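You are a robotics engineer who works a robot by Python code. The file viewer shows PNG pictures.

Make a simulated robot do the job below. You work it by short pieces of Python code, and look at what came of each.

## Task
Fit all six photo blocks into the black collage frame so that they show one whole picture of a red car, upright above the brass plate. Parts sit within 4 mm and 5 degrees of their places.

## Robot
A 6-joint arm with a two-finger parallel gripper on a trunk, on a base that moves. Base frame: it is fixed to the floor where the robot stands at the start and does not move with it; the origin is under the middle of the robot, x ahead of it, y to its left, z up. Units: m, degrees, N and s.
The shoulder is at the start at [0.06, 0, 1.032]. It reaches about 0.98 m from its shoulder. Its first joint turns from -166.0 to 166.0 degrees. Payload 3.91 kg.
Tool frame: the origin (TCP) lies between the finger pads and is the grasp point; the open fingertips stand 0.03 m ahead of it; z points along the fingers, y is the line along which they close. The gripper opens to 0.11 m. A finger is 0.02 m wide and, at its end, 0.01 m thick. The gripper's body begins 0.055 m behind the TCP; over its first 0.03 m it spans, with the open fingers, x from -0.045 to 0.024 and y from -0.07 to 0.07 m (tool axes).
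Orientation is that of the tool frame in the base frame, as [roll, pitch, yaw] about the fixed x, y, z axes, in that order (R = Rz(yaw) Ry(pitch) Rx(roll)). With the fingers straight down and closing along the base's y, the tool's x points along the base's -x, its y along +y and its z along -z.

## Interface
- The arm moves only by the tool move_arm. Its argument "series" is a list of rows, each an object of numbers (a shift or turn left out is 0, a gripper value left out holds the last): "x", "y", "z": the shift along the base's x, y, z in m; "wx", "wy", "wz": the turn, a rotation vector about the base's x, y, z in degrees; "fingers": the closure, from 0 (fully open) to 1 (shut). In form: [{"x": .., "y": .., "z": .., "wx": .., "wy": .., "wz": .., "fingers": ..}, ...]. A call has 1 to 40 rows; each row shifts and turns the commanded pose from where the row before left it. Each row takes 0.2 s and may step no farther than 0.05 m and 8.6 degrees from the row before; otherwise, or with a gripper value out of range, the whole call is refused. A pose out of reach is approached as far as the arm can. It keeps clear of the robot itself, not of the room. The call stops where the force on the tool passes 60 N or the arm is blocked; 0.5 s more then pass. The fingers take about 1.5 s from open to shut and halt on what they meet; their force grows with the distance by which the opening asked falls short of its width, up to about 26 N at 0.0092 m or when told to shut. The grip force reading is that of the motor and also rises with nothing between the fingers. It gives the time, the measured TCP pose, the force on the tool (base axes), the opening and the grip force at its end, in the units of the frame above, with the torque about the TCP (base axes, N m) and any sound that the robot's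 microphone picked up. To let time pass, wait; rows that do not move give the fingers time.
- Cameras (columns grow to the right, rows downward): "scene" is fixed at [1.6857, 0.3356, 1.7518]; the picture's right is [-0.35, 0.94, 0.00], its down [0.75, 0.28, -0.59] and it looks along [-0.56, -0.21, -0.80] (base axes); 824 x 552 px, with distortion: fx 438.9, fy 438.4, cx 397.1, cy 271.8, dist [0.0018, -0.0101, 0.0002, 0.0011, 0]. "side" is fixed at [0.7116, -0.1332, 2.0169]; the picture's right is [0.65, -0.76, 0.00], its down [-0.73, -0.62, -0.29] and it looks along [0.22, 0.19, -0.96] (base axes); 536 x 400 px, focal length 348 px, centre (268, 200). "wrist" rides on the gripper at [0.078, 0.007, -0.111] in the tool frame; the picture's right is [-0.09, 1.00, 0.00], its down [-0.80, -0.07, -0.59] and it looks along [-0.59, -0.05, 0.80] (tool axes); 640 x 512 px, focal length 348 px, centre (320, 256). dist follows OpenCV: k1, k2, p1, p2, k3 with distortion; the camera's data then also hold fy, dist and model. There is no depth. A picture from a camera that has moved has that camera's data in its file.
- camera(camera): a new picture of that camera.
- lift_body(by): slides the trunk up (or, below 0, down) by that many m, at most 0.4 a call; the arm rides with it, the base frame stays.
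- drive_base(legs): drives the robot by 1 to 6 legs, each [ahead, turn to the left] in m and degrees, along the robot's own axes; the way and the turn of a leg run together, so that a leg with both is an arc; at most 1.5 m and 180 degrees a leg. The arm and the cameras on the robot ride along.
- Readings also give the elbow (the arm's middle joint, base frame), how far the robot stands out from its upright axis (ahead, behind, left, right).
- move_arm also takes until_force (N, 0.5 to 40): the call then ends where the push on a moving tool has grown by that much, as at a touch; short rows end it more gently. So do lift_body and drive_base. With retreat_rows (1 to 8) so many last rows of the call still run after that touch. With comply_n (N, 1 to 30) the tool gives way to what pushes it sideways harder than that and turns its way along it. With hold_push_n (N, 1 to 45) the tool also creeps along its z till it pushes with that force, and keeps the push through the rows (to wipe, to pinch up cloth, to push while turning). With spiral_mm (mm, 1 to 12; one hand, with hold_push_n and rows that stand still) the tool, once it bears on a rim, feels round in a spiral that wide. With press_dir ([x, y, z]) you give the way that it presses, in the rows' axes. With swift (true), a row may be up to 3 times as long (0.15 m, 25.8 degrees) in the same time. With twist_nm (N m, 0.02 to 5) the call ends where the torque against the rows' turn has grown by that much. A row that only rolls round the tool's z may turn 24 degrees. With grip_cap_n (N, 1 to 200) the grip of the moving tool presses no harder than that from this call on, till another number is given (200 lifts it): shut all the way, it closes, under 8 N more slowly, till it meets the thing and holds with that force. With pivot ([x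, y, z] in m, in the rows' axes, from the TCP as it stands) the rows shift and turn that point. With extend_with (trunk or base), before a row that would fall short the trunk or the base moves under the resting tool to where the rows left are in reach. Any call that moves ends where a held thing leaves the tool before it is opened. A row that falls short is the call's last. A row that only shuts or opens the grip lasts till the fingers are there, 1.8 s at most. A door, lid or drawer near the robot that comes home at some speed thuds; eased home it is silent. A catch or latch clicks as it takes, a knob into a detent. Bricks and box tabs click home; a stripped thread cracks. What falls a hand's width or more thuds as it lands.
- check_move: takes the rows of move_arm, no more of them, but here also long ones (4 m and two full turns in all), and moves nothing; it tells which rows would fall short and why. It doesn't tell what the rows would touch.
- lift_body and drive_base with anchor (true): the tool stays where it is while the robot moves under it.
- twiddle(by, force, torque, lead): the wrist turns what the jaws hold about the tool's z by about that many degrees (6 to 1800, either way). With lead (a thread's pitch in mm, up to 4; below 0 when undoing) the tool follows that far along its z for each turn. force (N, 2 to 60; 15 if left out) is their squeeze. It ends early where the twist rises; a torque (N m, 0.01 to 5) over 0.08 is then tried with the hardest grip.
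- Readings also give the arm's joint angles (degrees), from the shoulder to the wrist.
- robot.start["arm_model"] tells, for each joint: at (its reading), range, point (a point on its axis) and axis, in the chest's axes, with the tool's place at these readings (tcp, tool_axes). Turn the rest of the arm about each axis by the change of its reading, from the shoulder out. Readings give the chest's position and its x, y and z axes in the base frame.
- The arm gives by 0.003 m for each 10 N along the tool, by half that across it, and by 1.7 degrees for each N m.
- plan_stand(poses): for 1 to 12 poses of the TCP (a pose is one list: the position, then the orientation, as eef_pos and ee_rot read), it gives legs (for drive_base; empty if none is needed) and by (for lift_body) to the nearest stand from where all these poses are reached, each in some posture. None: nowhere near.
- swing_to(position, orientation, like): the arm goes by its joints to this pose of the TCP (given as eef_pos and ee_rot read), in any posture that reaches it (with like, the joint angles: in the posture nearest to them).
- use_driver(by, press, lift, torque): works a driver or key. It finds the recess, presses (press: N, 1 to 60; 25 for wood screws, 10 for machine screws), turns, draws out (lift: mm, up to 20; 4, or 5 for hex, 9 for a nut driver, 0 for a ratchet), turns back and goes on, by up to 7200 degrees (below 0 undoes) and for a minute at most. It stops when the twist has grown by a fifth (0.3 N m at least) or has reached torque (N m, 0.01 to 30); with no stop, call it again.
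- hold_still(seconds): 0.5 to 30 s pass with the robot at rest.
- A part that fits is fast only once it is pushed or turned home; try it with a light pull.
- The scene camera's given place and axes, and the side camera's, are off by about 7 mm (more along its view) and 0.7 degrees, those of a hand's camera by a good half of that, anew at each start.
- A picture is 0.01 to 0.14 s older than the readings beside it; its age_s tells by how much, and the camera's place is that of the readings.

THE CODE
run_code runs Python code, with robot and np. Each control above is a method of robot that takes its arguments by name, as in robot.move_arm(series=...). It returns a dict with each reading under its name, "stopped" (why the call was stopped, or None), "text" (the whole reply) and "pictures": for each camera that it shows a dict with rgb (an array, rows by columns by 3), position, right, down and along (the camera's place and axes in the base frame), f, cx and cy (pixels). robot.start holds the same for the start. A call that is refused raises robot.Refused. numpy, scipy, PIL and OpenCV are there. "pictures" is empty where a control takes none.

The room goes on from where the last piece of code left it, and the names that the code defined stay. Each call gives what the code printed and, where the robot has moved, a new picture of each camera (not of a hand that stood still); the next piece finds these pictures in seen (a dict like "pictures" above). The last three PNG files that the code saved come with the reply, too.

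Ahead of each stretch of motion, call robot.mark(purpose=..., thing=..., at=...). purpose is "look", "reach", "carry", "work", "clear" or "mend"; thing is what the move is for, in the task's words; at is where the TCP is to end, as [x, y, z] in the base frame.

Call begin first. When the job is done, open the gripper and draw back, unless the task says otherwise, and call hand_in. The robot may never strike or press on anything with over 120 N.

Request:
begin()

```text
The code runs in /workdir/runs/start0.
clock: 0.0
eef_pos: [0.3965, -0.167, 1.0605]
ee_rot: [180.0, 0.0, 180.0]
ft_force: [0.6, 0.6, -0.3]
torque: [0.0, 0.01, -0.03]
width: 0.1098
finger_force: 0.0
joint angles: [26.4, 0.7, 0.0, 121.9, 0.0, 57.4, -26.4]
elbow: [0.0952, -0.0173, 1.4284]
trunk travel left (down, up): [-0.457, 0.153]
robot x, y, heading: [-0.0036, 0.0006, 0.1]
stands out: [0.452, 0.26, 0.263, 0.263]
chest position: [-0.0008, 0.0001, 1.0319]
chest axes: [[1.0, 0.0, -0.0001], [0.0, 1.0, 0.0], [0.0001, 0.0, 1.0]]
at 0 s; pictures: scene, wrist, side
```

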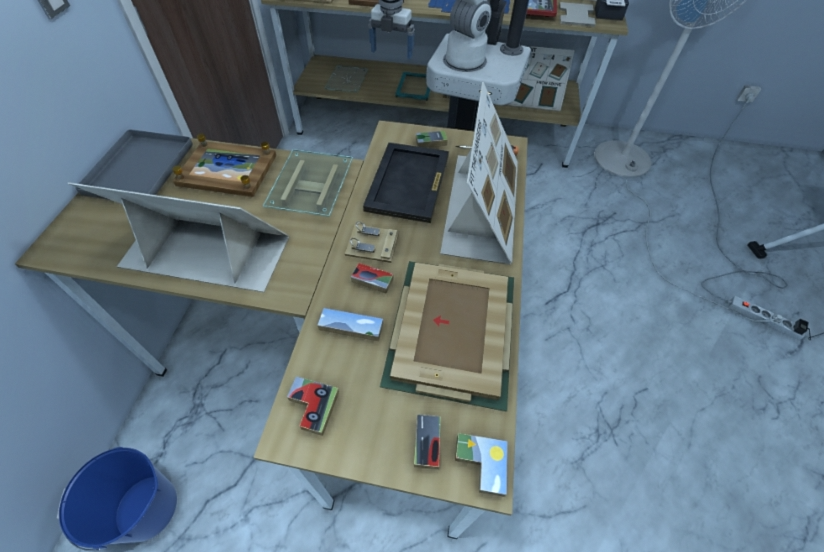

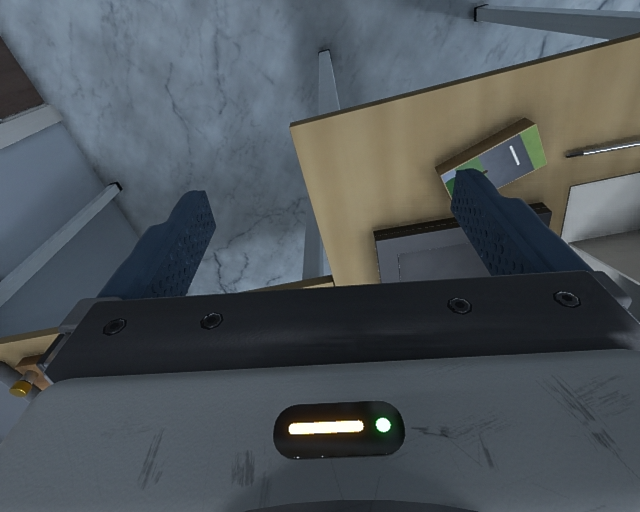

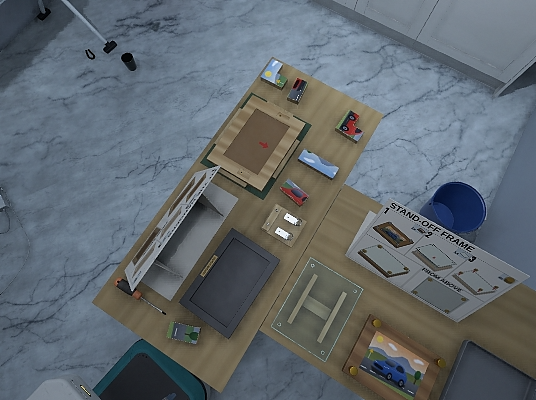

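```python
import cv2, json
from PIL import Image
print(robot.start.keys())
print(robot.start['text'])
print(robot.start['arm_model'])
P=robot.start['pictures']
for k,v in P.items():
    print(k,{a:b for a,b in v.items() if a!='rgb'})
def crop(p,box,s,name):
    im=Image.fromarray(p['rgb']).crop(box)
    im=im.resize((int(im.width*s),int(im.height*s)),Image.LANCZOS); im.save(name)
crop(P['scene'],(250,240,530,520),4,'a.png')
crop(P['scene'],(330,70,560,300),4.5,'b.png')
crop(P['side'],(90,40,400,400),3.5,'c.png')
```

```text
dict_keys(['stopped', 'text', 'clock', 'eef_pos', 'ee_rot', 'ft_force', 'torque', 'width', 'finger_force', 'joint angles', 'elbow', 'trunk travel left (down, up)', 'robot x, y, heading', 'stands out', 'chest position', 'chest axes', 'pictures', 'arm_model'])
clock: 0.0
eef_pos: [0.3965, -0.167, 1.0605]
ee_rot: [180.0, 0.0, 180.0]
ft_force: [0.6, 0.6, -0.3]
torque: [0.0, 0.01, -0.03]
width: 0.1098
finger_force: 0.0
joint angles: [26.4, 0.7, 0.0, 121.9, 0.0, 57.4, -26.4]
elbow: [0.0952, -0.0173, 1.4284]
trunk travel left (down, up): [-0.457, 0.153]
robot x, y, heading: [-0.0036, 0.0006, 0.1]
stands out: [0.452, 0.26, 0.263, 0.263]
chest position: [-0.0008, 0.0001, 1.0319]
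chest axes: [[1.0, 0.0, -0.0001], [0.0, 1.0, 0.0], [0.0001, 0.0, 1.0]]
{'at': [26.41, 0.71, 0.0, 121.9, 0.0, 57.39, -26.41], 'range': [[-164.0, 164.0], [-84.0, 118.0], [0.0, 0.0], [2.0, 147.0], [-164.0, 164.0], [-115.0, 115.0], [-172.0, 172.0]], 'point': [[0.06, 0.0, -0.1598], [0.0599, 0.0, 0.0002], [0.0613, -0.0007, 0.1201], [0.0982, -0.019, 0.3997], [0.2058, -0.0725, 0.3677], [0.3956, -0.1667, 0.2321], [0.3956, -0.1668, 0.1621]], 'axis': [[0.0001, 0.0, -1.0], [0.4449, 0.8956, 0.0], [0.0, 0.0, 0.0], [0.4449, 0.8956, 0.0], [0.7545, -0.3747, -0.5389], [0.4448, 0.8956, 0.0], [0.0001, -0.0001, -1.0]], 'slides': [False, False, False, False, False, False, False], 'tcp': [0.3956, -0.1668, 0.0271], 'tool_axes': [[-1.0, 0.0, -0.0001], [0.0, 1.0, -0.0001], [0.0001, -0.0001, -1.0]]}
scene {'position': array([1.6857, 0.3356, 1.7518]), 'right': array([-0.3516,  0.9361,  0.    ]), 'down': array([ 0.7532,  0.2829, -0.5938]), 'along': array([-0.5559, -0.2088, -0.8046]), 'f': 438.9, 'cx': 397.1, 'cy': 271.8, 'fy': 438.4, 'dist': array([ 0.0018, -0.0101,  0.0002,  0.0011,  0.    ]), 'model': 'radial', 'age_s': 0.095}
wrist {'position': array([ 0.3177, -0.1598,  1.1713]), 'right': array([ 8.830e-02,  9.961e-01, -3.000e-04]), 'down': array([ 0.8007, -0.0708,  0.5949]), 'along': array([ 0.5926, -0.0528, -0.8038]), 'f': 347.6, 'cx': 320.0, 'cy': 256.0, 'age_s': 0.016}
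side {'position': array([ 0.7116, -0.1332,  2.0169]), 'right': array([ 0.6499, -0.76  ,  0.    ]), 'down': array([-0.7267, -0.6215, -0.2925]), 'along': array([ 0.2223,  0.1901, -0.9563]), 'f': 347.5, 'cx': 268.0, 'cy': 200.0, 'age_s': 0.062}
at 0 s; pictures: a.png, b.png, c.png
```

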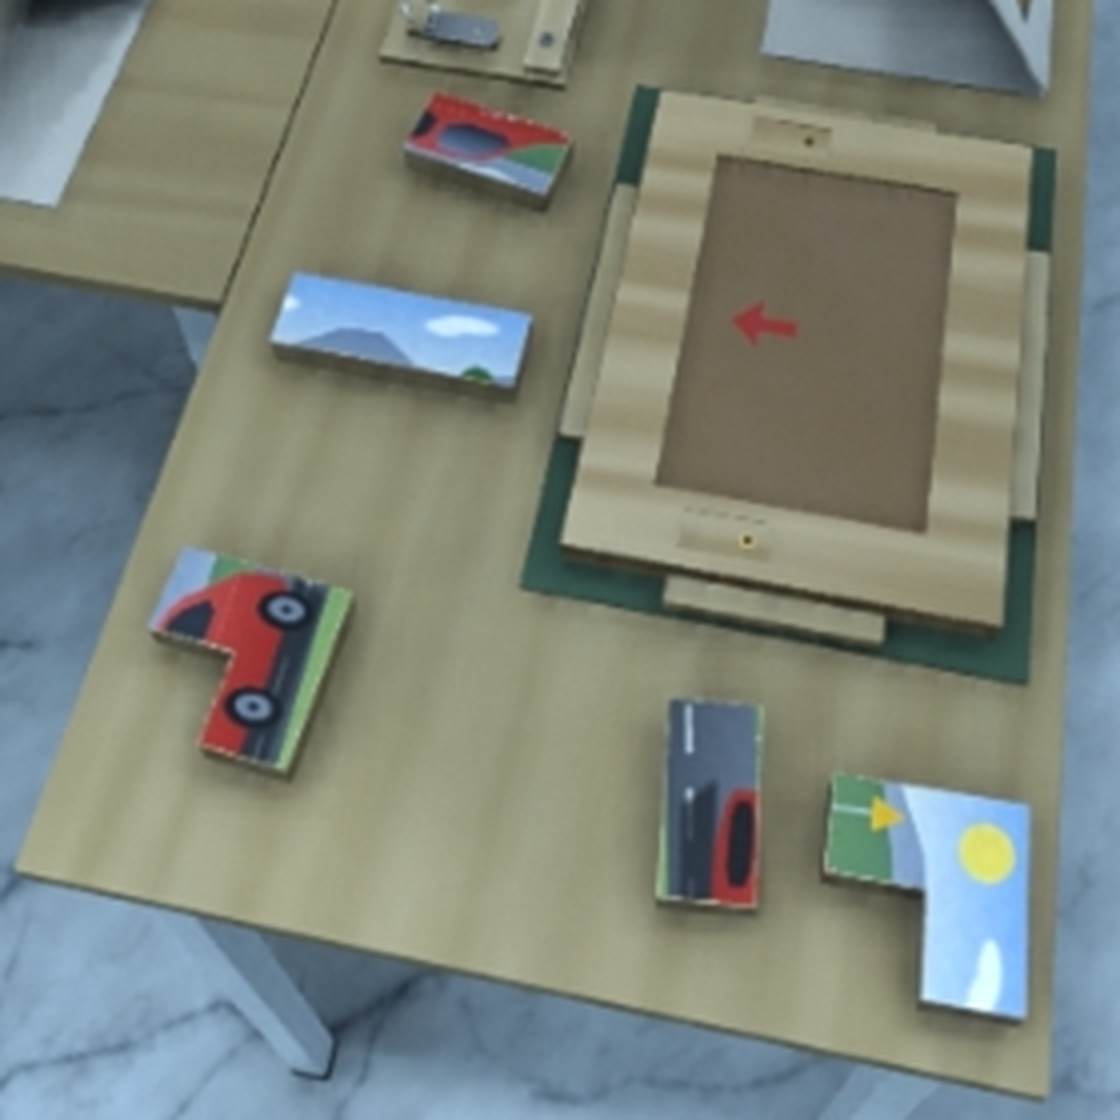

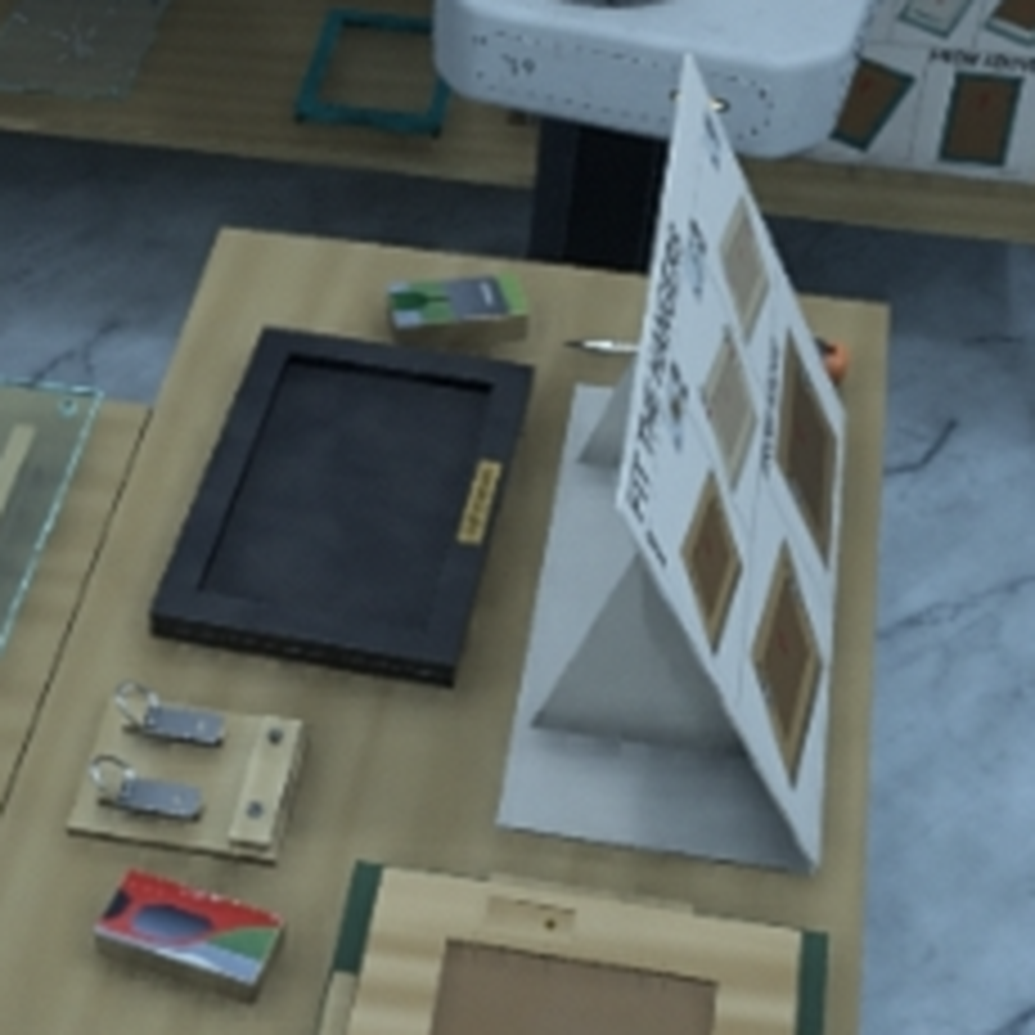

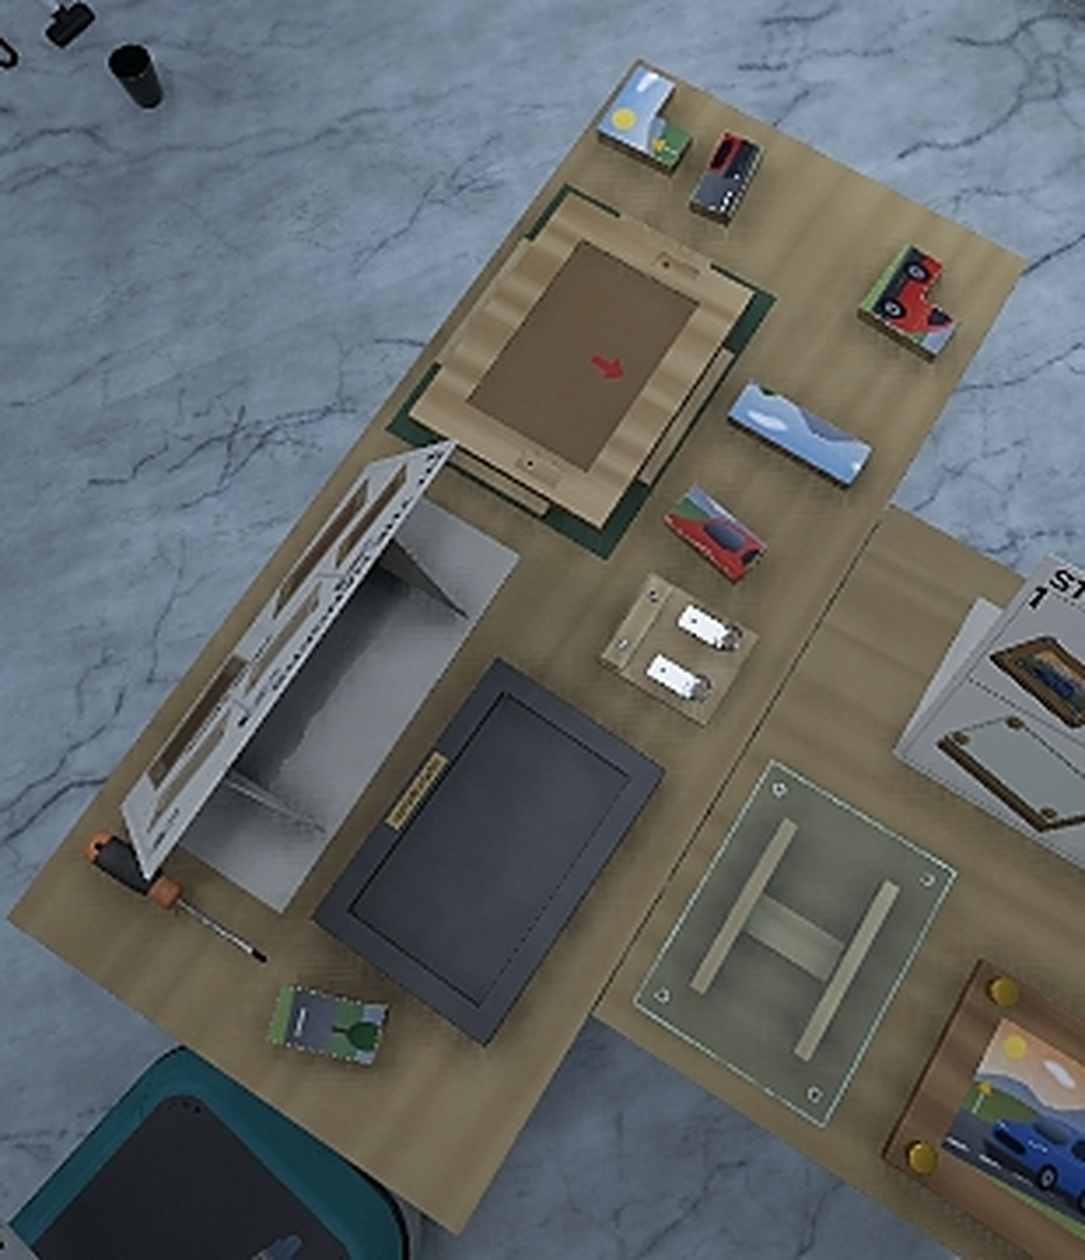

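```python
from scipy.spatial.transform import Rotation as Rot
from scipy.optimize import least_squares
np.set_printoptions(precision=4,suppress=True,linewidth=150)
def camR(p): 
    R=np.stack([p['right'],p['down'],p['along']],1)
    u,s,vt=np.linalg.svd(R); return u@vt
def ray(p,uv):
    uv=np.asarray(uv,float).reshape(-1,2)
    K=np.array([[p['f'],0,p['cx']],[0,p.get('fy',p['f']),p['cy']],[0,0,1.]])
    d=np.asarray(p.get('dist',np.zeros(5)),float)
    n=cv2.undistortPoints(uv.reshape(-1,1,2),K,d).reshape(-1,2)
    v=np.c_[n,np.ones(len(n))]@camR(p).T
    return v/np.linalg.norm(v,axis=1,keepdims=True)
def proj(p,X):
    X=np.asarray(X,float).reshape(-1,3)
    c=(X-p['position'])@camR(p)
    x=c[:,0]/c[:,2];y=c[:,1]/c[:,2]
    k1,k2,p1,p2,k3=p.get('dist',np.zeros(5))
    r2=x*x+y*y; k=1+k1*r2+k2*r2**2+k3*r2**3
    xd=x*k+2*p1*x*y+p2*(r2+2*x*x); yd=y*k+p1*(r2+2*y*y)+2*p2*x*y
    return np.c_[p['f']*xd+p['cx'],p.get('fy',p['f'])*yd+p['cy']]
def onz(p,uv,z):
    v=ray(p,uv); t=(z-p['position'][2])/v[:,2]
    return p['position']+v*t[:,None]
def tri(obs):
    A=np.zeros((3,3));b=np.zeros(3)
    for p,uv in obs:
        v=ray(p,uv)[0]; M=np.eye(3)-np.outer(v,v); A+=M;b+=M@p['position']
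    X=np.linalg.solve(A,b)
    return X,[np.round(proj(p,X)[0]-uv,1) for p,uv in obs]
def avg(cam,n=8):
    ims=[]
    for i in range(n):
        r=robot.camera(camera=cam); p=r['pictures'][cam]; ims.append(p['rgb'].astype(np.float32))
    p=dict(p); p['rgb']=np.clip(np.mean(ims,0)+.5,0,255).astype(np.uint8); p['rgbf']=np.mean(ims,0); return p
SC=avg('scene');SD=avg('side');W0=avg('wrist',3)
a=lambda x,y:(250+x/4-.5,240+y/4-.5)
b=lambda x,y:(330+x/4.5-.5,70+y/4.5-.5)
c=lambda x,y:(90+x/3.5-.5,40+y/3.5-.5)
pts={'tab far right':(a(17,866),c(1027,262)),'tab far left':(a(1048,1092),c(638,59)),'tab near right':(b(222,229),c(458,1234)),'tab near left':(b(889,305),c(8,917)),
'fr NR':(b(265,327),c(487,1045)),'fr NL':(b(534,366),c(313,917)),'fr FR':(b(151,612),c(665,771)),'fr FL':(b(455,664),c(498,658)),
'in NR':(b(289,352),c(480,1008)),'in NL':(b(495,385),c(349,912)),'in FR':(b(199,590),c(629,775)),
'sign top near':(b(689,54),c(150,878)),'sign top far':(b(617,508),c(457,441)),
'sky1':(a(294,273),c(848,481)),'sky2':(a(532,313),c(728,414)),'sky3':(a(516,386),c(749,381)),'sky4':(a(272,342),c(871,449)),
'sun':(a(986,853),c(623,119)),'wheel1':(a(284,608),c(893,309)),'wheel2':(a(254,706),c(915,271)),'arrow':(a(734,320),c(624,375))}
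for k,(u,v) in pts.items(): print(k,*tri([(SC,u),(SD,v)]))
print(robot.camera(camera='side')['text'])
```

```text
tab far right [ 1.5687 -0.0142  0.7967] [array([ 5. , -0.5]), array([2.6, 0. ])]
tab far left [1.4859 0.5012 0.798 ] [array([ 3. , -0.2]), array([1.2, 0.5])]
tab near right [ 0.4277 -0.1955  0.8149] [array([ 2.9, -0.3]), array([3.3, 0.9])]
tab near left [0.3474 0.3129 0.8207] [array([ 1.8, -0.6]), array([1.9, 0.6])]
fr NR [ 0.5615 -0.1087  0.839 ] [array([ 2.5, -0.3]), array([2.6, 0.7])]
fr NL [0.5382 0.0891 0.8419] [array([ 2.3, -0.5]), array([2.2, 0.7])]
fr FR [ 0.8554 -0.0731  0.8328] [array([ 3.1, -0.2]), array([2.6, 0.7])]
fr FL [0.8317 0.1254 0.8347] [array([ 2.6, -0.4]), array([2.1, 0.7])]
in NR [ 0.5803 -0.0826  0.8375] [array([ 2.6, -0.3]), array([2.5, 0.7])]
in NL [0.5624 0.0677 0.837 ] [array([ 2.3, -0.5]), array([2.2, 0.7])]
in FR [ 0.8295 -0.0497  0.8371] [array([ 3.2, -0.3]), array([2.7, 0.7])]
sign top near [0.514  0.1564 1.0811] [array([ 1.9, -0.6]), array([2. , 0.7])]
sign top far [0.922  0.2235 1.0733] [array([ 2.8, -0.6]), array([2. , 0.8])]
sky1 [ 1.2113 -0.0261  0.8295] [array([ 4.4, -0.2]), array([3. , 0.5])]
sky2 [1.1869 0.1189 0.8292] [array([ 3.3, -0.3]), array([2.1, 0.5])]
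sky3 [1.2337 0.1273 0.8237] [array([ 3.4, -0.3]), array([2.1, 0.5])]
sky4 [ 1.2576 -0.0206  0.8234] [array([ 3.9, -0.2]), array([2.5, 0.4])]
sun [1.3958 0.4465 0.8233] [array([ 3.3, -0.3]), array([1.5, 0.6])]
wheel1 [1.4047 0.0609 0.8244] [array([ 4.3, -0.4]), array([2.4, 0.3])]
wheel2 [1.4584 0.0704 0.8246] [array([ 4.6, -0.4]), array([2.5, 0.3])]
arrow [1.1487 0.2336 0.8288] [array([ 2.7, -0.3]), array([1.6, 0.5])]
taken
at 0 s; pictures: none, as the robot has not moved
```

```python
def ortho(p,z,x0,x1,y0,y1,res,grid=0.1,org=(0,0),ang=0):
    # image: x to the right, y up
    xs=np.arange(x0,x1,res);ys=np.arange(y1,y0,-res)
    X,Y=np.meshgrid(xs,ys)
    ca,sa=np.cos(np.radians(ang)),np.sin(np.radians(ang))
    Pw=np.c_[org[0]+ca*X.ravel()-sa*Y.ravel(),org[1]+sa*X.ravel()+ca*Y.ravel(),np.full(X.size,z)]
    uv=proj(p,Pw); 
    cc=(Pw-p['position'])@camR(p)
    uv[(cc[:,2]<0.01)|(np.hypot(cc[:,0],cc[:,1])>1.5*cc[:,2])]=-100
    im=cv2.remap(p['rgb'],uv[:,0].reshape(X.shape).astype(np.float32),uv[:,1].reshape(X.shape).astype(np.float32),cv2.INTER_CUBIC)
    if grid:
        ov=im.copy()
        for x in np.arange(np.ceil(x0/grid)*grid,x1,grid):
            i=int(round((x-x0)/res)); cv2.line(ov,(i,0),(i,im.shape[0]),(255,255,0),1)
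        for y in np.arange(np.ceil(y0/grid)*grid,y1,grid):
            j=int(round((y1-y)/res)); cv2.line(ov,(0,j),(im.shape[1],j),(255,255,0),1)
        im=cv2.addWeighted(im,.75,ov,.25,0)
        for x in np.arange(np.ceil(x0/grid)*grid,x1,grid):
            i=int(round((x-x0)/res)); cv2.putText(im,'%.2f'%x,(i+2,12),0,.4,(255,255,0),1)
        for y in np.arange(np.ceil(y0/grid)*grid,y1,grid):
            j=int(round((y1-y)/res)); cv2.putText(im,'%.2f'%y,(2,j-2),0,.4,(255,255,0),1)
    return im
def save(im,n): Image.fromarray(im).save(n)
save(ortho(SC,0,-1,2.2,-1,2,.003,.2),'a.png')
save(ortho(SD,0,-1,2.6,-1,2,.003,.2),'b.png')
crop(SC,(340,0,640,200),4,'c.png')
```

```text
at 0 s; pictures: a.png, b.png, c.png
```

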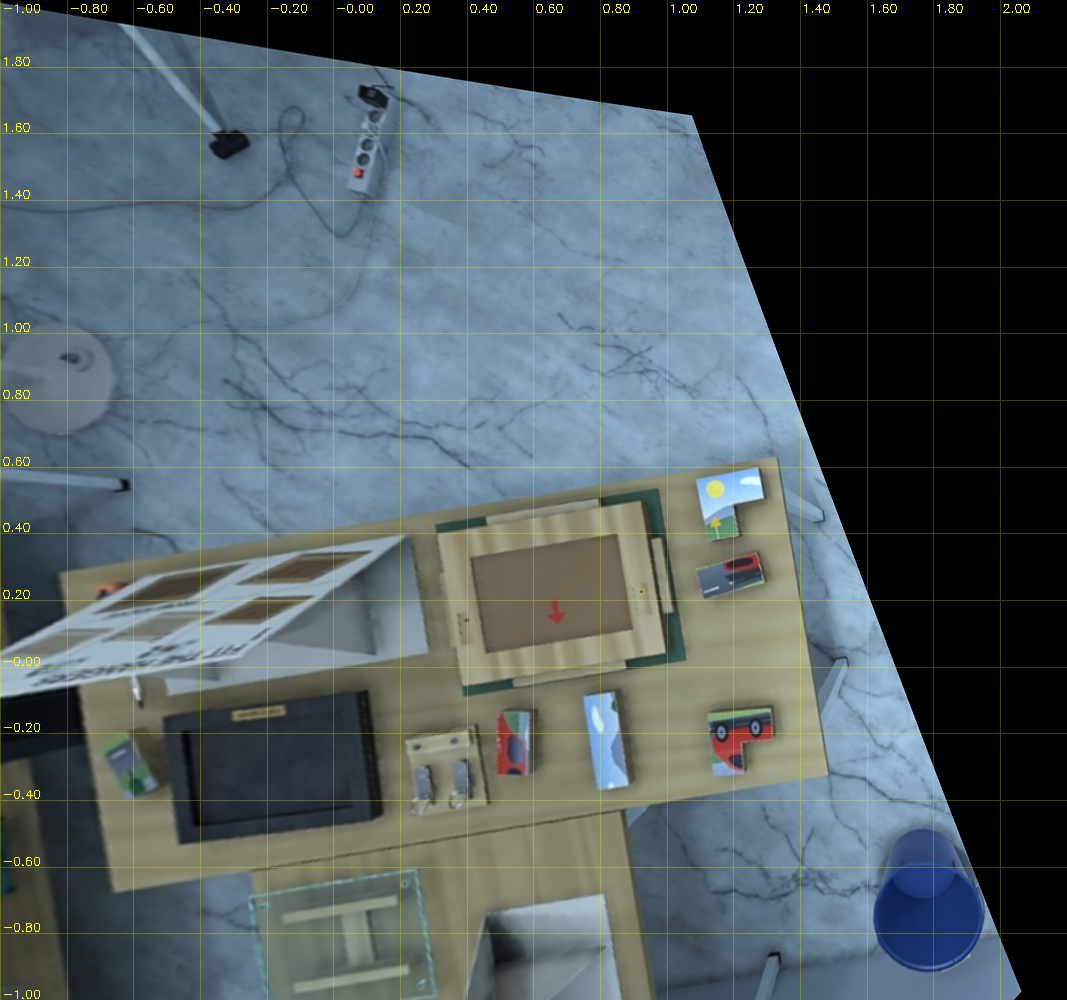

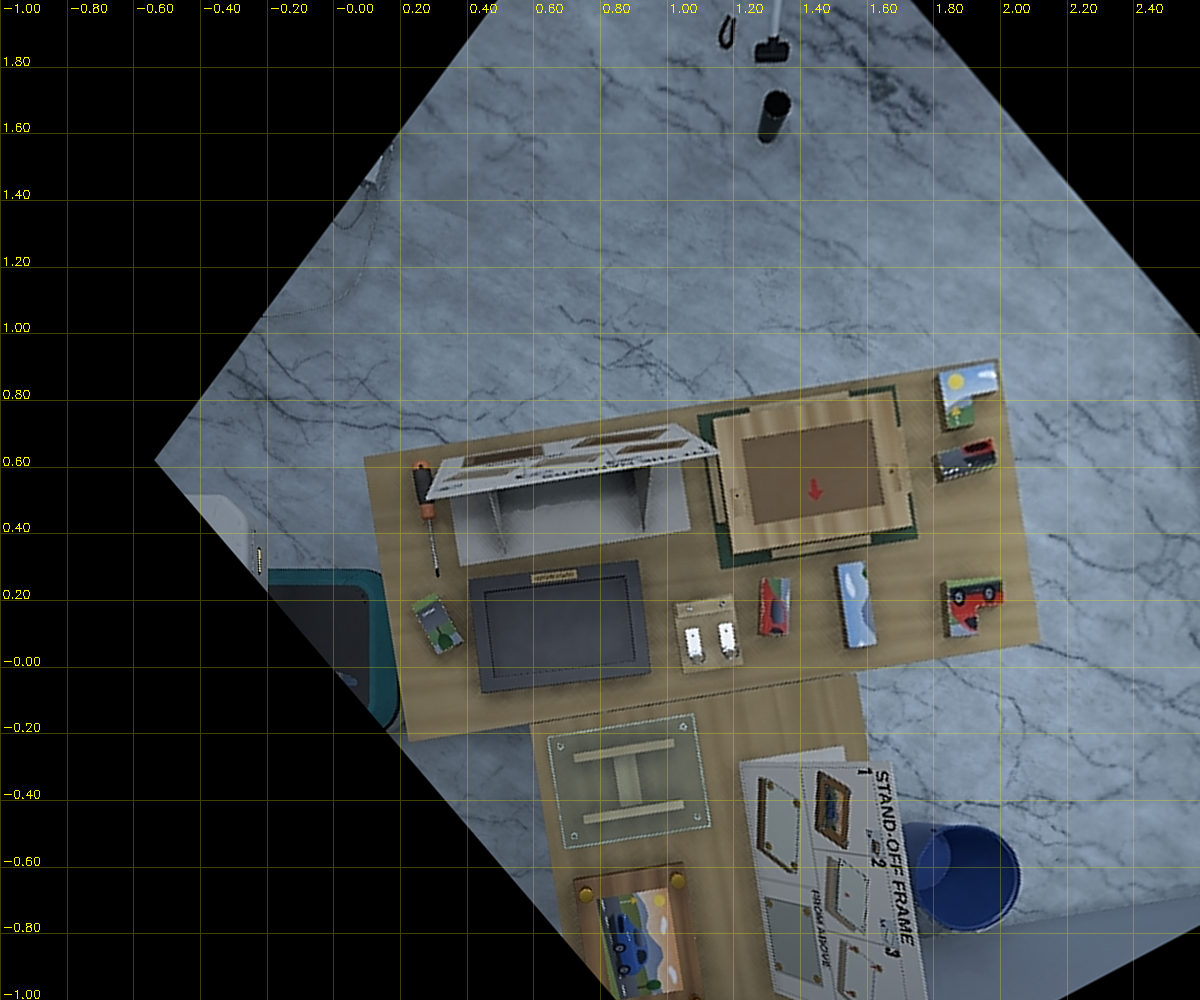

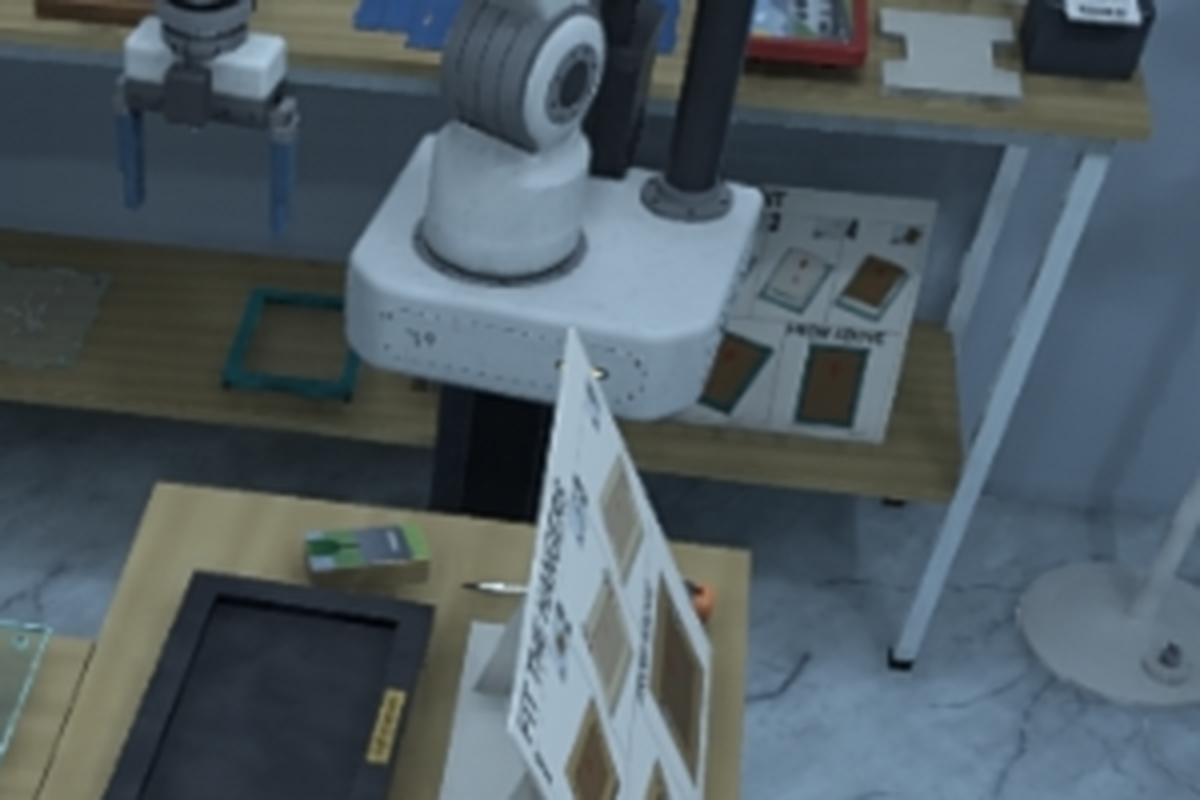

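```python
save(ortho(SC,.83,0.3,1.6,-.25,.55,.001,.1),'a.png')
save(ortho(SD,.83,0.3,1.6,-.25,.55,.001,.1),'b.png')
crop(W0,(280,80,640,300),4,'c.png')
```

```text
at 0 s; pictures: a.png, b.png, c.png
```

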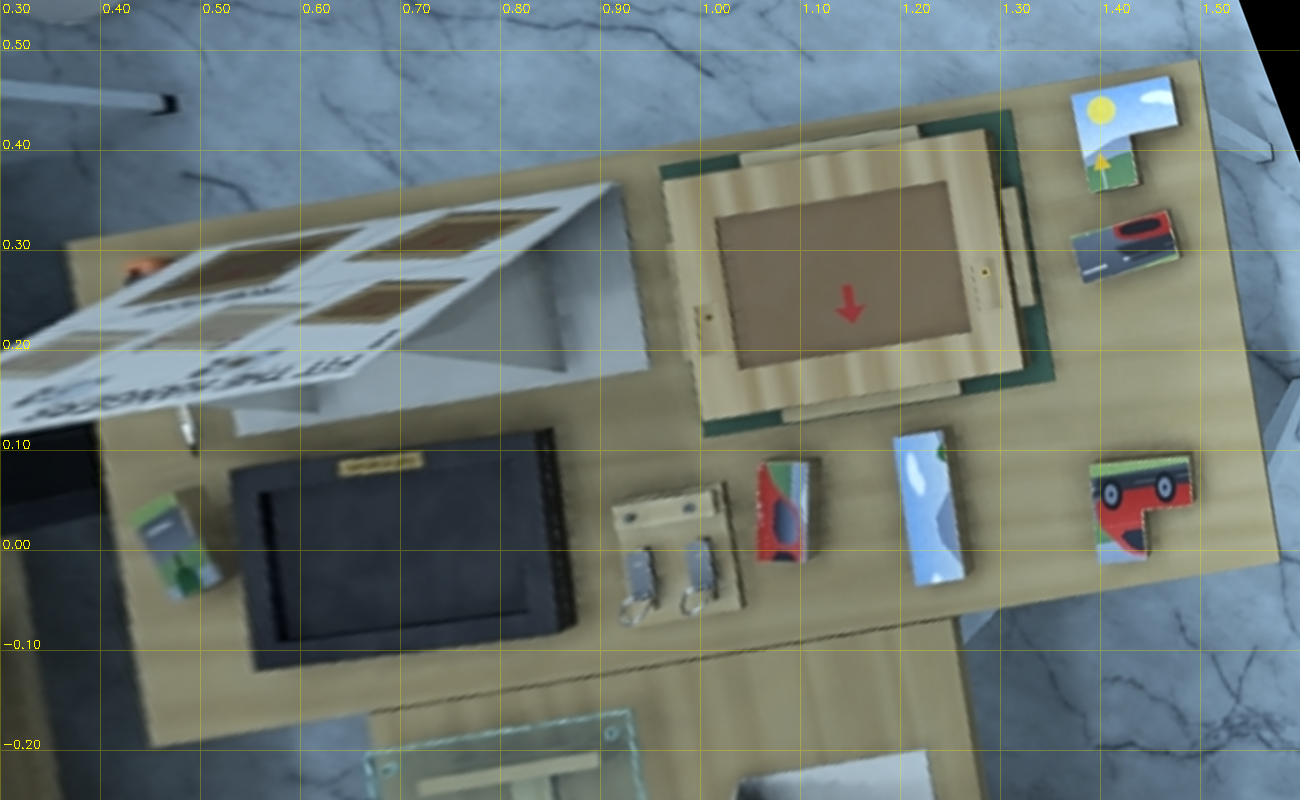

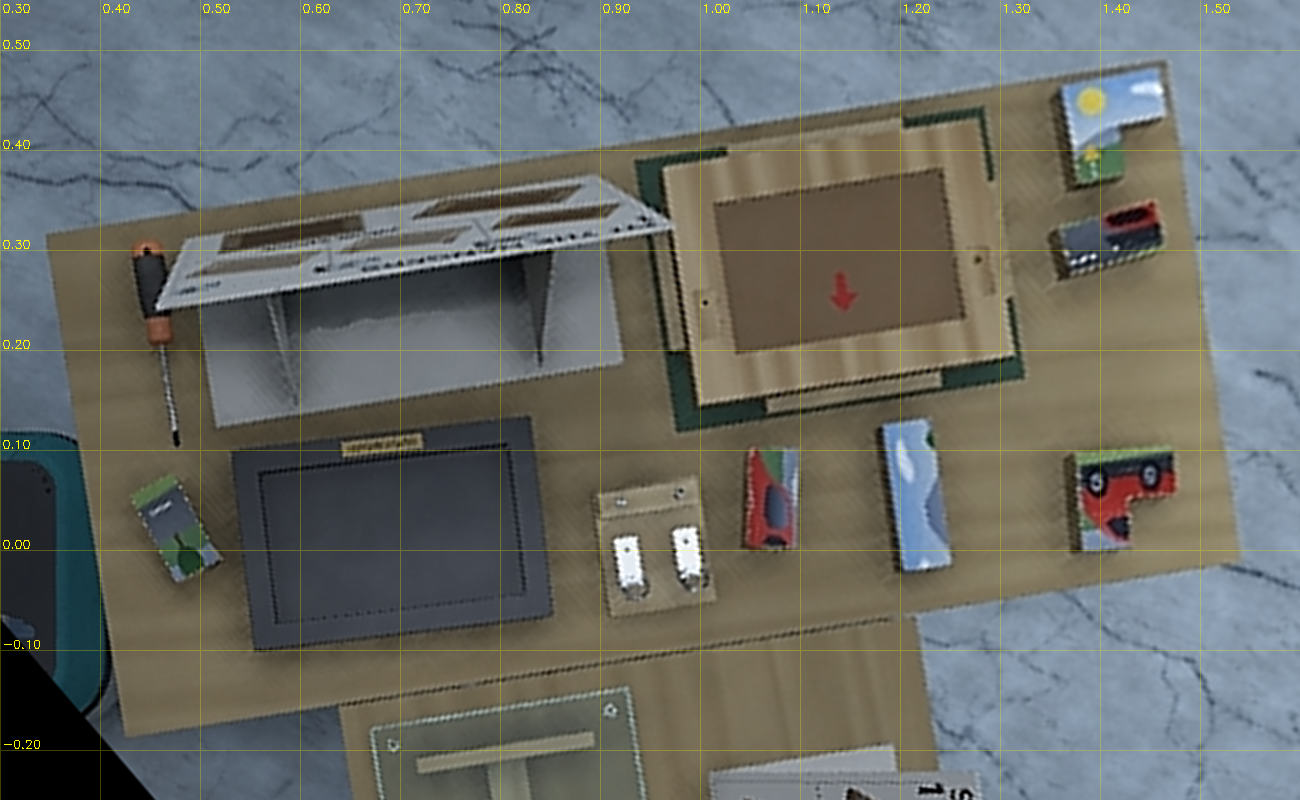

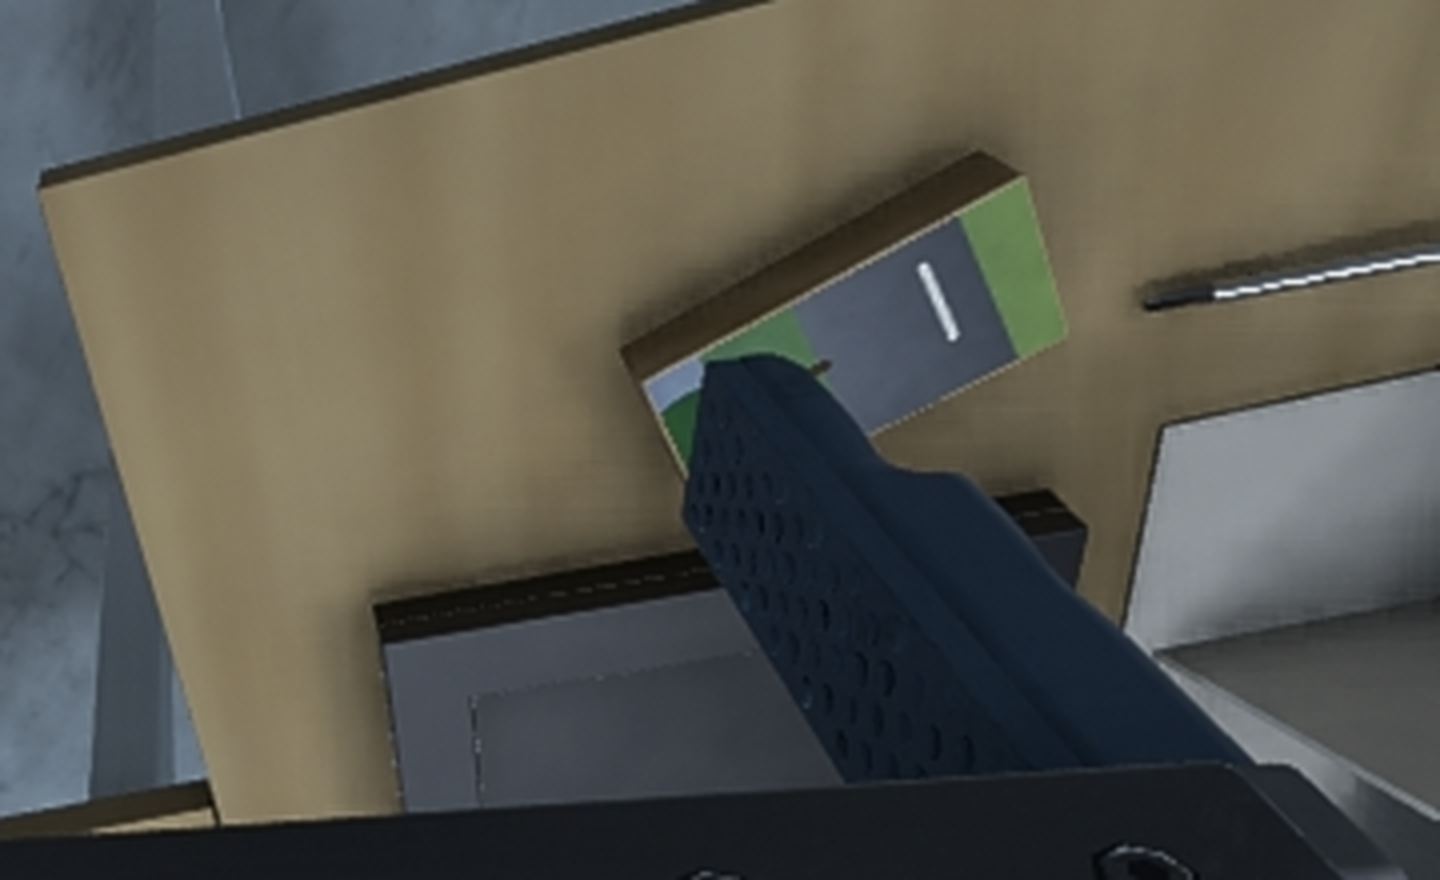

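```python
w=lambda x,y:(280+x/4-.5,80+y/4-.5)
def adj(p,d):
    q=dict(p); R=Rot.from_rotvec(d[3:]).as_matrix()@camR(p)
    q['position']=p['position']+d[:3]; q['right'],q['down'],q['along']=R.T; return q
OB={k:{'sc':u,'sd':v} for k,(u,v) in pts.items()}
OB['tab near right']['w']=w(39,189)
OB['fr NR']['w']=w(381,644);OB['fr NL']['w']=w(1087,527);OB['in NR']['w']=w(472,696)
so=lambda x,y:proj(SD,[.3+x/1000,.55-y/1000,.83])[0]
co=lambda x,y:proj(SC,[.3+x/1000,.55-y/1000,.83])[0]
OB['g1']={'w':w(641,381),'sd':so(176,584),'sc':b(388,281)}
OB['g2']={'w':w(1026,176),'sd':so(130,498),'sc':b(515,274)}
OB['g3']={'w':w(1068,333),'sd':so(174,475),'sc':b(528,312)}
OB['g4']={'sd':so(222,561),'sc':b(396,328)}
OB['sb']={'w':w(1163,427),'sd':so(217,427),'sc':b(577,384)}
names=list(OB)
X0=np.array([tri([(SC,OB[k]['sc']),(SD,OB[k]['sd'])])[0] for k in names])
def res(x):
    cams={'sc':adj(SC,x[:6]),'sd':adj(SD,x[6:12]),'w':adj(W0,x[12:18])}
    zt,zf,zb=x[18:21]; X=x[21:].reshape(-1,3); r=[]
    for k,Xk in zip(names,X):
        for cn,uv in OB[k].items(): r+=list((proj(cams[cn],Xk)[0]-uv)/.5)
        if k.startswith('tab'): r.append((Xk[2]-zt)/.0003)
        if k[:2] in('fr','in'): r.append((Xk[2]-zf)/.0003)
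        if k[:3] in('sky','sun','whe') or k[0]=='g': r.append((Xk[2]-zb)/.0003)
    D=dict(zip(names,X))
    for k,uv in (('g1',w(620,350)),('g2',w(979,149)),('fr NR',w(371,605)),('fr NL',w(1048,489))):
        r+=list((proj(cams['w'],[D[k][0],D[k][1],zt])[0]-uv)/.5)
    for i,s in ((0,1),(6,1),(12,.55)):
        r+=list(x[i:i+3]/(.006*s))+list(x[i+3:i+6]/np.radians(.5*s))
    return np.array(r)
s=least_squares(res,np.r_[np.zeros(18),.81,.835,.835,X0.ravel()])
x=s.x;print(s.cost,len(s.fun));print(x[:18].reshape(3,6),x[18:21])
cov=np.linalg.inv(s.jac.T@s.jac);print(np.sqrt(np.diag(cov))[18:27])
D=dict(zip(names,x[21:].reshape(-1,3)))
for k in D: print(k,D[k])
dSC,dSD=x[:6].copy(),x[6:12].copy()
g=np.array([D['g%d'%i] for i in (1,2,3,4)]);print(g.mean(0),np.degrees(np.arctan2(*(g[1]+g[2]-g[0]-g[3])[[1,0]])),np.linalg.norm(g-np.roll(g,1,0),axis=1))
for p,q in(('in NR','in FR'),('in NR','in NL'),('fr NR','fr FR'),('fr NL','fr FL'),('fr NR','fr NL'),('sky1','sky2'),('sky2','sky3')):
    d=D[q]-D[p];print(p,q,np.linalg.norm(d),np.degrees(np.arctan2(d[1],d[0])))
```

```text
17.481951943025635 168
[[-0.0009  0.0018 -0.0079 -0.0029 -0.0045 -0.0062]
 [-0.0013 -0.0026  0.0063 -0.0087 -0.0057 -0.0029]
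 [ 0.0006  0.0002  0.0005  0.0017 -0.0002  0.0015]] [0.7986 0.8217 0.8218]
[0.0043 0.0041 0.0041 0.0049 0.0045 0.0043 0.0049 0.005  0.0043]
tab far right [ 1.5753 -0.0203  0.7986]
tab far left [1.4949 0.4945 0.7986]
tab near right [ 0.4232 -0.2004  0.7985]
tab near left [0.3448 0.3151 0.7986]
fr NR [ 0.5596 -0.1134  0.8216]
fr NL [0.5364 0.0881 0.8216]
fr FR [ 0.8594 -0.0774  0.8217]
fr FL [0.8366 0.123  0.8217]
in NR [ 0.5809 -0.0853  0.8217]
in NL [0.5636 0.066  0.8216]
in FR [ 0.8322 -0.0541  0.8217]
sign top near [0.5126 0.1579 1.0638]
sign top far [0.9287 0.2232 1.0633]
sky1 [ 1.2179 -0.0321  0.8218]
sky2 [1.1942 0.1147 0.8218]
sky3 [1.2422 0.1232 0.8218]
sky4 [ 1.265  -0.0251  0.8218]
sun [1.4052 0.4406 0.8218]
wheel1 [1.412  0.0553 0.8218]
wheel2 [1.4656 0.0642 0.8218]
arrow [1.1569 0.2303 0.8225]
g1 [ 0.4804 -0.0445  0.8218]
g2 [0.4343 0.0425 0.8219]
g3 [0.4766 0.0651 0.8218]
g4 [ 0.5264 -0.0218  0.8218]
sb [0.5182 0.1158 0.7993]
[0.4794 0.0103 0.8218] 118.88699550552005 [0.0513 0.0984 0.048  0.1001]
in NR in FR 0.253210495565233 7.061781005034998
in NR in NL 0.15221081674845627 96.54337379269552
fr NR fr FR 0.3020325568509943 6.849447220133442
fr NL fr FL 0.30219922674339605 6.621689087640229
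fr NR fr NL 0.20280979698972015 96.55042079608117
sky1 sky2 0.14861857217300356 99.17353639551023
sky2 sky3 0.048780073124525106 10.116181495106852
at 0 s; pictures: none, as the robot has not moved
```

```python
LAST=[robot.start]; LOG=[]
def Rof(r): return Rot.from_euler('xyz',r['ee_rot'],degrees=True)
def Rpsi(psi): return Rot.from_euler('xyz',[180,0,psi],degrees=True)
def psi_of(r):
    x=Rof(r).as_matrix()[:,0]; return np.degrees(np.arctan2(x[1],x[0]))
def show(r):
    print({k:(np.round(r[k],4).tolist() if k!='stopped' else r[k]) for k in('stopped','clock','eef_pos','ee_rot','ft_force','torque','width','finger_force','joint angles','elbow','chest position') if k in r})
def mv(rows,**kw):
    r=robot.move_arm(series=rows,**kw); LAST[0]=r; LOG.append(r); show(r)
    for l in r['text'].split('\n'):
        if not any(l.startswith(k) for k in robot.start if k not in('text','stopped')): print('  >',l)
    return r
def fing(wd): return float(np.clip(1-wd/.11,0,1))
def path_rows(p0,wps,dpsi=0,width=None,w0=None,vmax=.042,wmax=8.2,rot=(0,1),rad=.04,nmin=2,wspan=(0,1)):
    # polyline with rounded corners, eased ends; turn about z spread over a share of the time
    Pp=[np.asarray(p0,float)]+[np.asarray(q,float) for q in wps]
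    pts_=[Pp[0]]
    for i in range(1,len(Pp)-1):
        a_,b_,c_=Pp[i-1],Pp[i],Pp[i+1]
        la,lc=np.linalg.norm(a_-b_),np.linalg.norm(c_-b_)
        A=b_+(a_-b_)/la*min(rad,la*.5);C=b_+(c_-b_)/lc*min(rad,lc*.5)
        for t in np.linspace(0,1,12): pts_.append((1-t)**2*A+2*t*(1-t)*b_+t*t*C)
    pts_.append(Pp[-1]);pts_=np.array(pts_)
    S=np.r_[0,np.cumsum(np.linalg.norm(np.diff(pts_,axis=0),axis=1))]
    def ease(t,e=.2):
        t=np.clip(t,0,1);v=1/(1-e)
        return np.where(t<e,v*t*t/(2*e),np.where(t>1-e,1-v*(1-t)**2/(2*e),v*(t-e/2)))
    for n in range(nmin,200):
        t=np.linspace(0,1,n+1);sv=ease(t)*S[-1]
        Q=np.stack([np.interp(sv,S,pts_[:,k]) for k in range(3)],1)
        A=dpsi*ease((t-rot[0])/(rot[1]-rot[0]),.12)
        if np.linalg.norm(np.diff(Q,axis=0),axis=1).max()<=vmax and np.abs(np.diff(A)).max()<=wmax: break
    rows=[]
    for i in range(n):
        d=Q[i+1]-Q[i];row={'x':float(d[0]),'y':float(d[1]),'z':float(d[2]),'wz':float(A[i+1]-A[i])}
        if width is not None and (i+1)/n>=wspan[0]: row['fingers']=fing(width)
        rows.append(row)
    return rows
def here(): return np.array(LAST[0]['eef_pos'],float)
def snap(n=6):
    p=avg('wrist',n); p['eef']=here(); p['R']=Rof(LAST[0]).as_matrix(); p['width']=LAST[0]['width']; return p
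W0['eef']=here();W0['R']=Rof(LAST[0]).as_matrix()
tgt=[0.4794,0.0103,0.905]
rows=path_rows(here(),[[0.4794,0.0103,0.95],tgt],dpsi=118.3-180,width=.074,rot=(0,.9))
print(len(rows),robot.check_move(series=rows)['text'])
robot.mark(purpose='reach',thing='photo block with the tree',at=[0.4794,0.0103,0.843])
r=mv(rows)
W1=snap()
```

```text
10 every row is in reach
{'stopped': None, 'clock': 2.6, 'eef_pos': [0.4792, 0.0099, 0.9023], 'ee_rot': [-179.8, -0.1, 118.2], 'ft_force': [0.2, -0.4, -0.2], 'torque': [-0.03, -0.03, -0.02], 'width': 0.0741, 'finger_force': 0.1, 'joint angles': [-1.3, 21.3, 0.0, 124.4, 0.0, 34.4, 63.1], 'elbow': [0.2388, 0.0057, 1.3892], 'chest position': [-0.0009, 0.0001, 1.0319]}
  > joints allow a turn about the tool's z of: [110.0, -230.0]
at 3 s; pictures: scene, wrist, side
```

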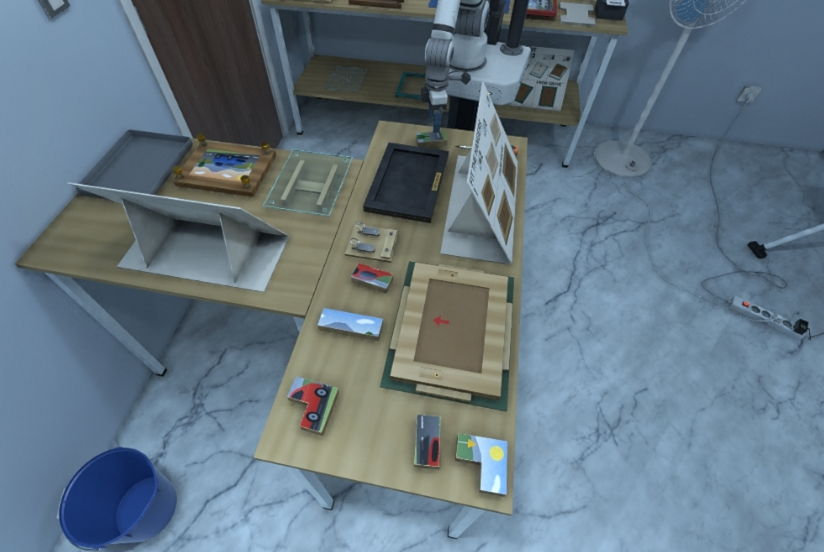

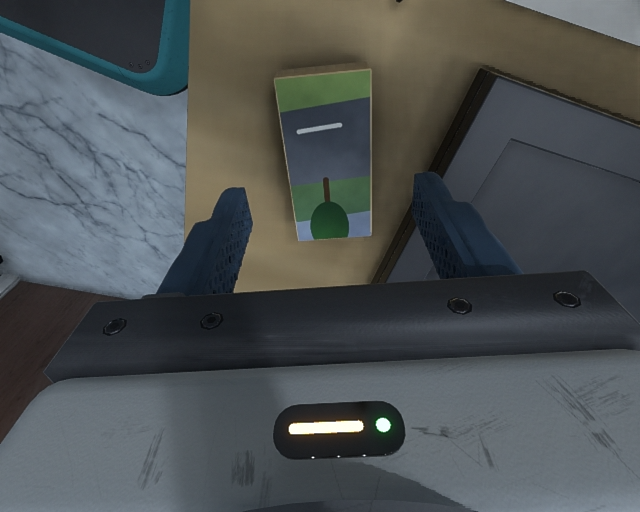

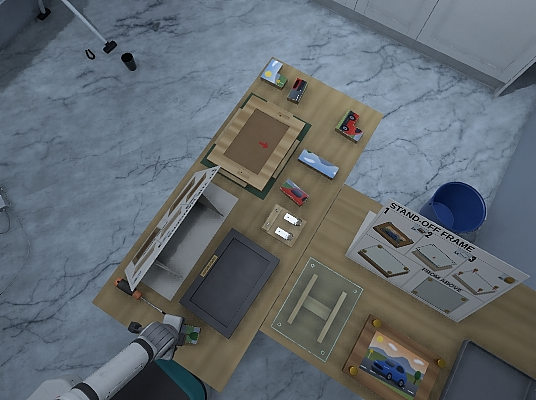

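```python
def gcrop(p,box,s,name,gamma=1,step=10,marks=None,lines=None):
    src=p['rgbf'] if 'rgbf' in p else p['rgb'].astype(np.float32)
    im=src[box[1]:box[3],box[0]:box[2]]
    im=cv2.resize(im,None,fx=s,fy=s,interpolation=cv2.INTER_CUBIC)
    im=(255*(np.clip(im,0,255)/255)**gamma).astype(np.uint8).copy()
    T=lambda u,v:(int(round((u-box[0]+.5)*s-.5)),int(round((v-box[1]+.5)*s-.5)))
    if marks is not None:
        for u,v in marks: cv2.drawMarker(im,T(u,v),(255,0,255),cv2.MARKER_CROSS,9,1)
    if lines is not None:
        for L in lines:
            for q1,q2 in zip(L[:-1],L[1:]): cv2.line(im,T(*q1),T(*q2),(255,0,255),1,cv2.LINE_AA)
    save(im,name)
gcrop(W1,(200,50,460,260),5,'a.png',.7)
gcrop(W1,(420,50,640,300),5,'b.png',.6)
gcrop(W0,(160,110,560,260),4,'c.png',.7)
for p in (W0,W1):
    print(p['R'].T@(p['position']-p['eef']),(p['R'].T@camR(p)).T.ravel())
```

```text
[ 0.0788  0.0072 -0.1108] [-0.0883  0.9961  0.0003 -0.8007 -0.0708 -0.5949 -0.5926 -0.0528  0.8038]
[ 0.0772  0.0056 -0.1113] [-0.0883  0.9961 -0.0007 -0.8012 -0.0714 -0.5942 -0.5919 -0.0519  0.8043]
at 3 s; pictures: a.png, b.png, c.png
```

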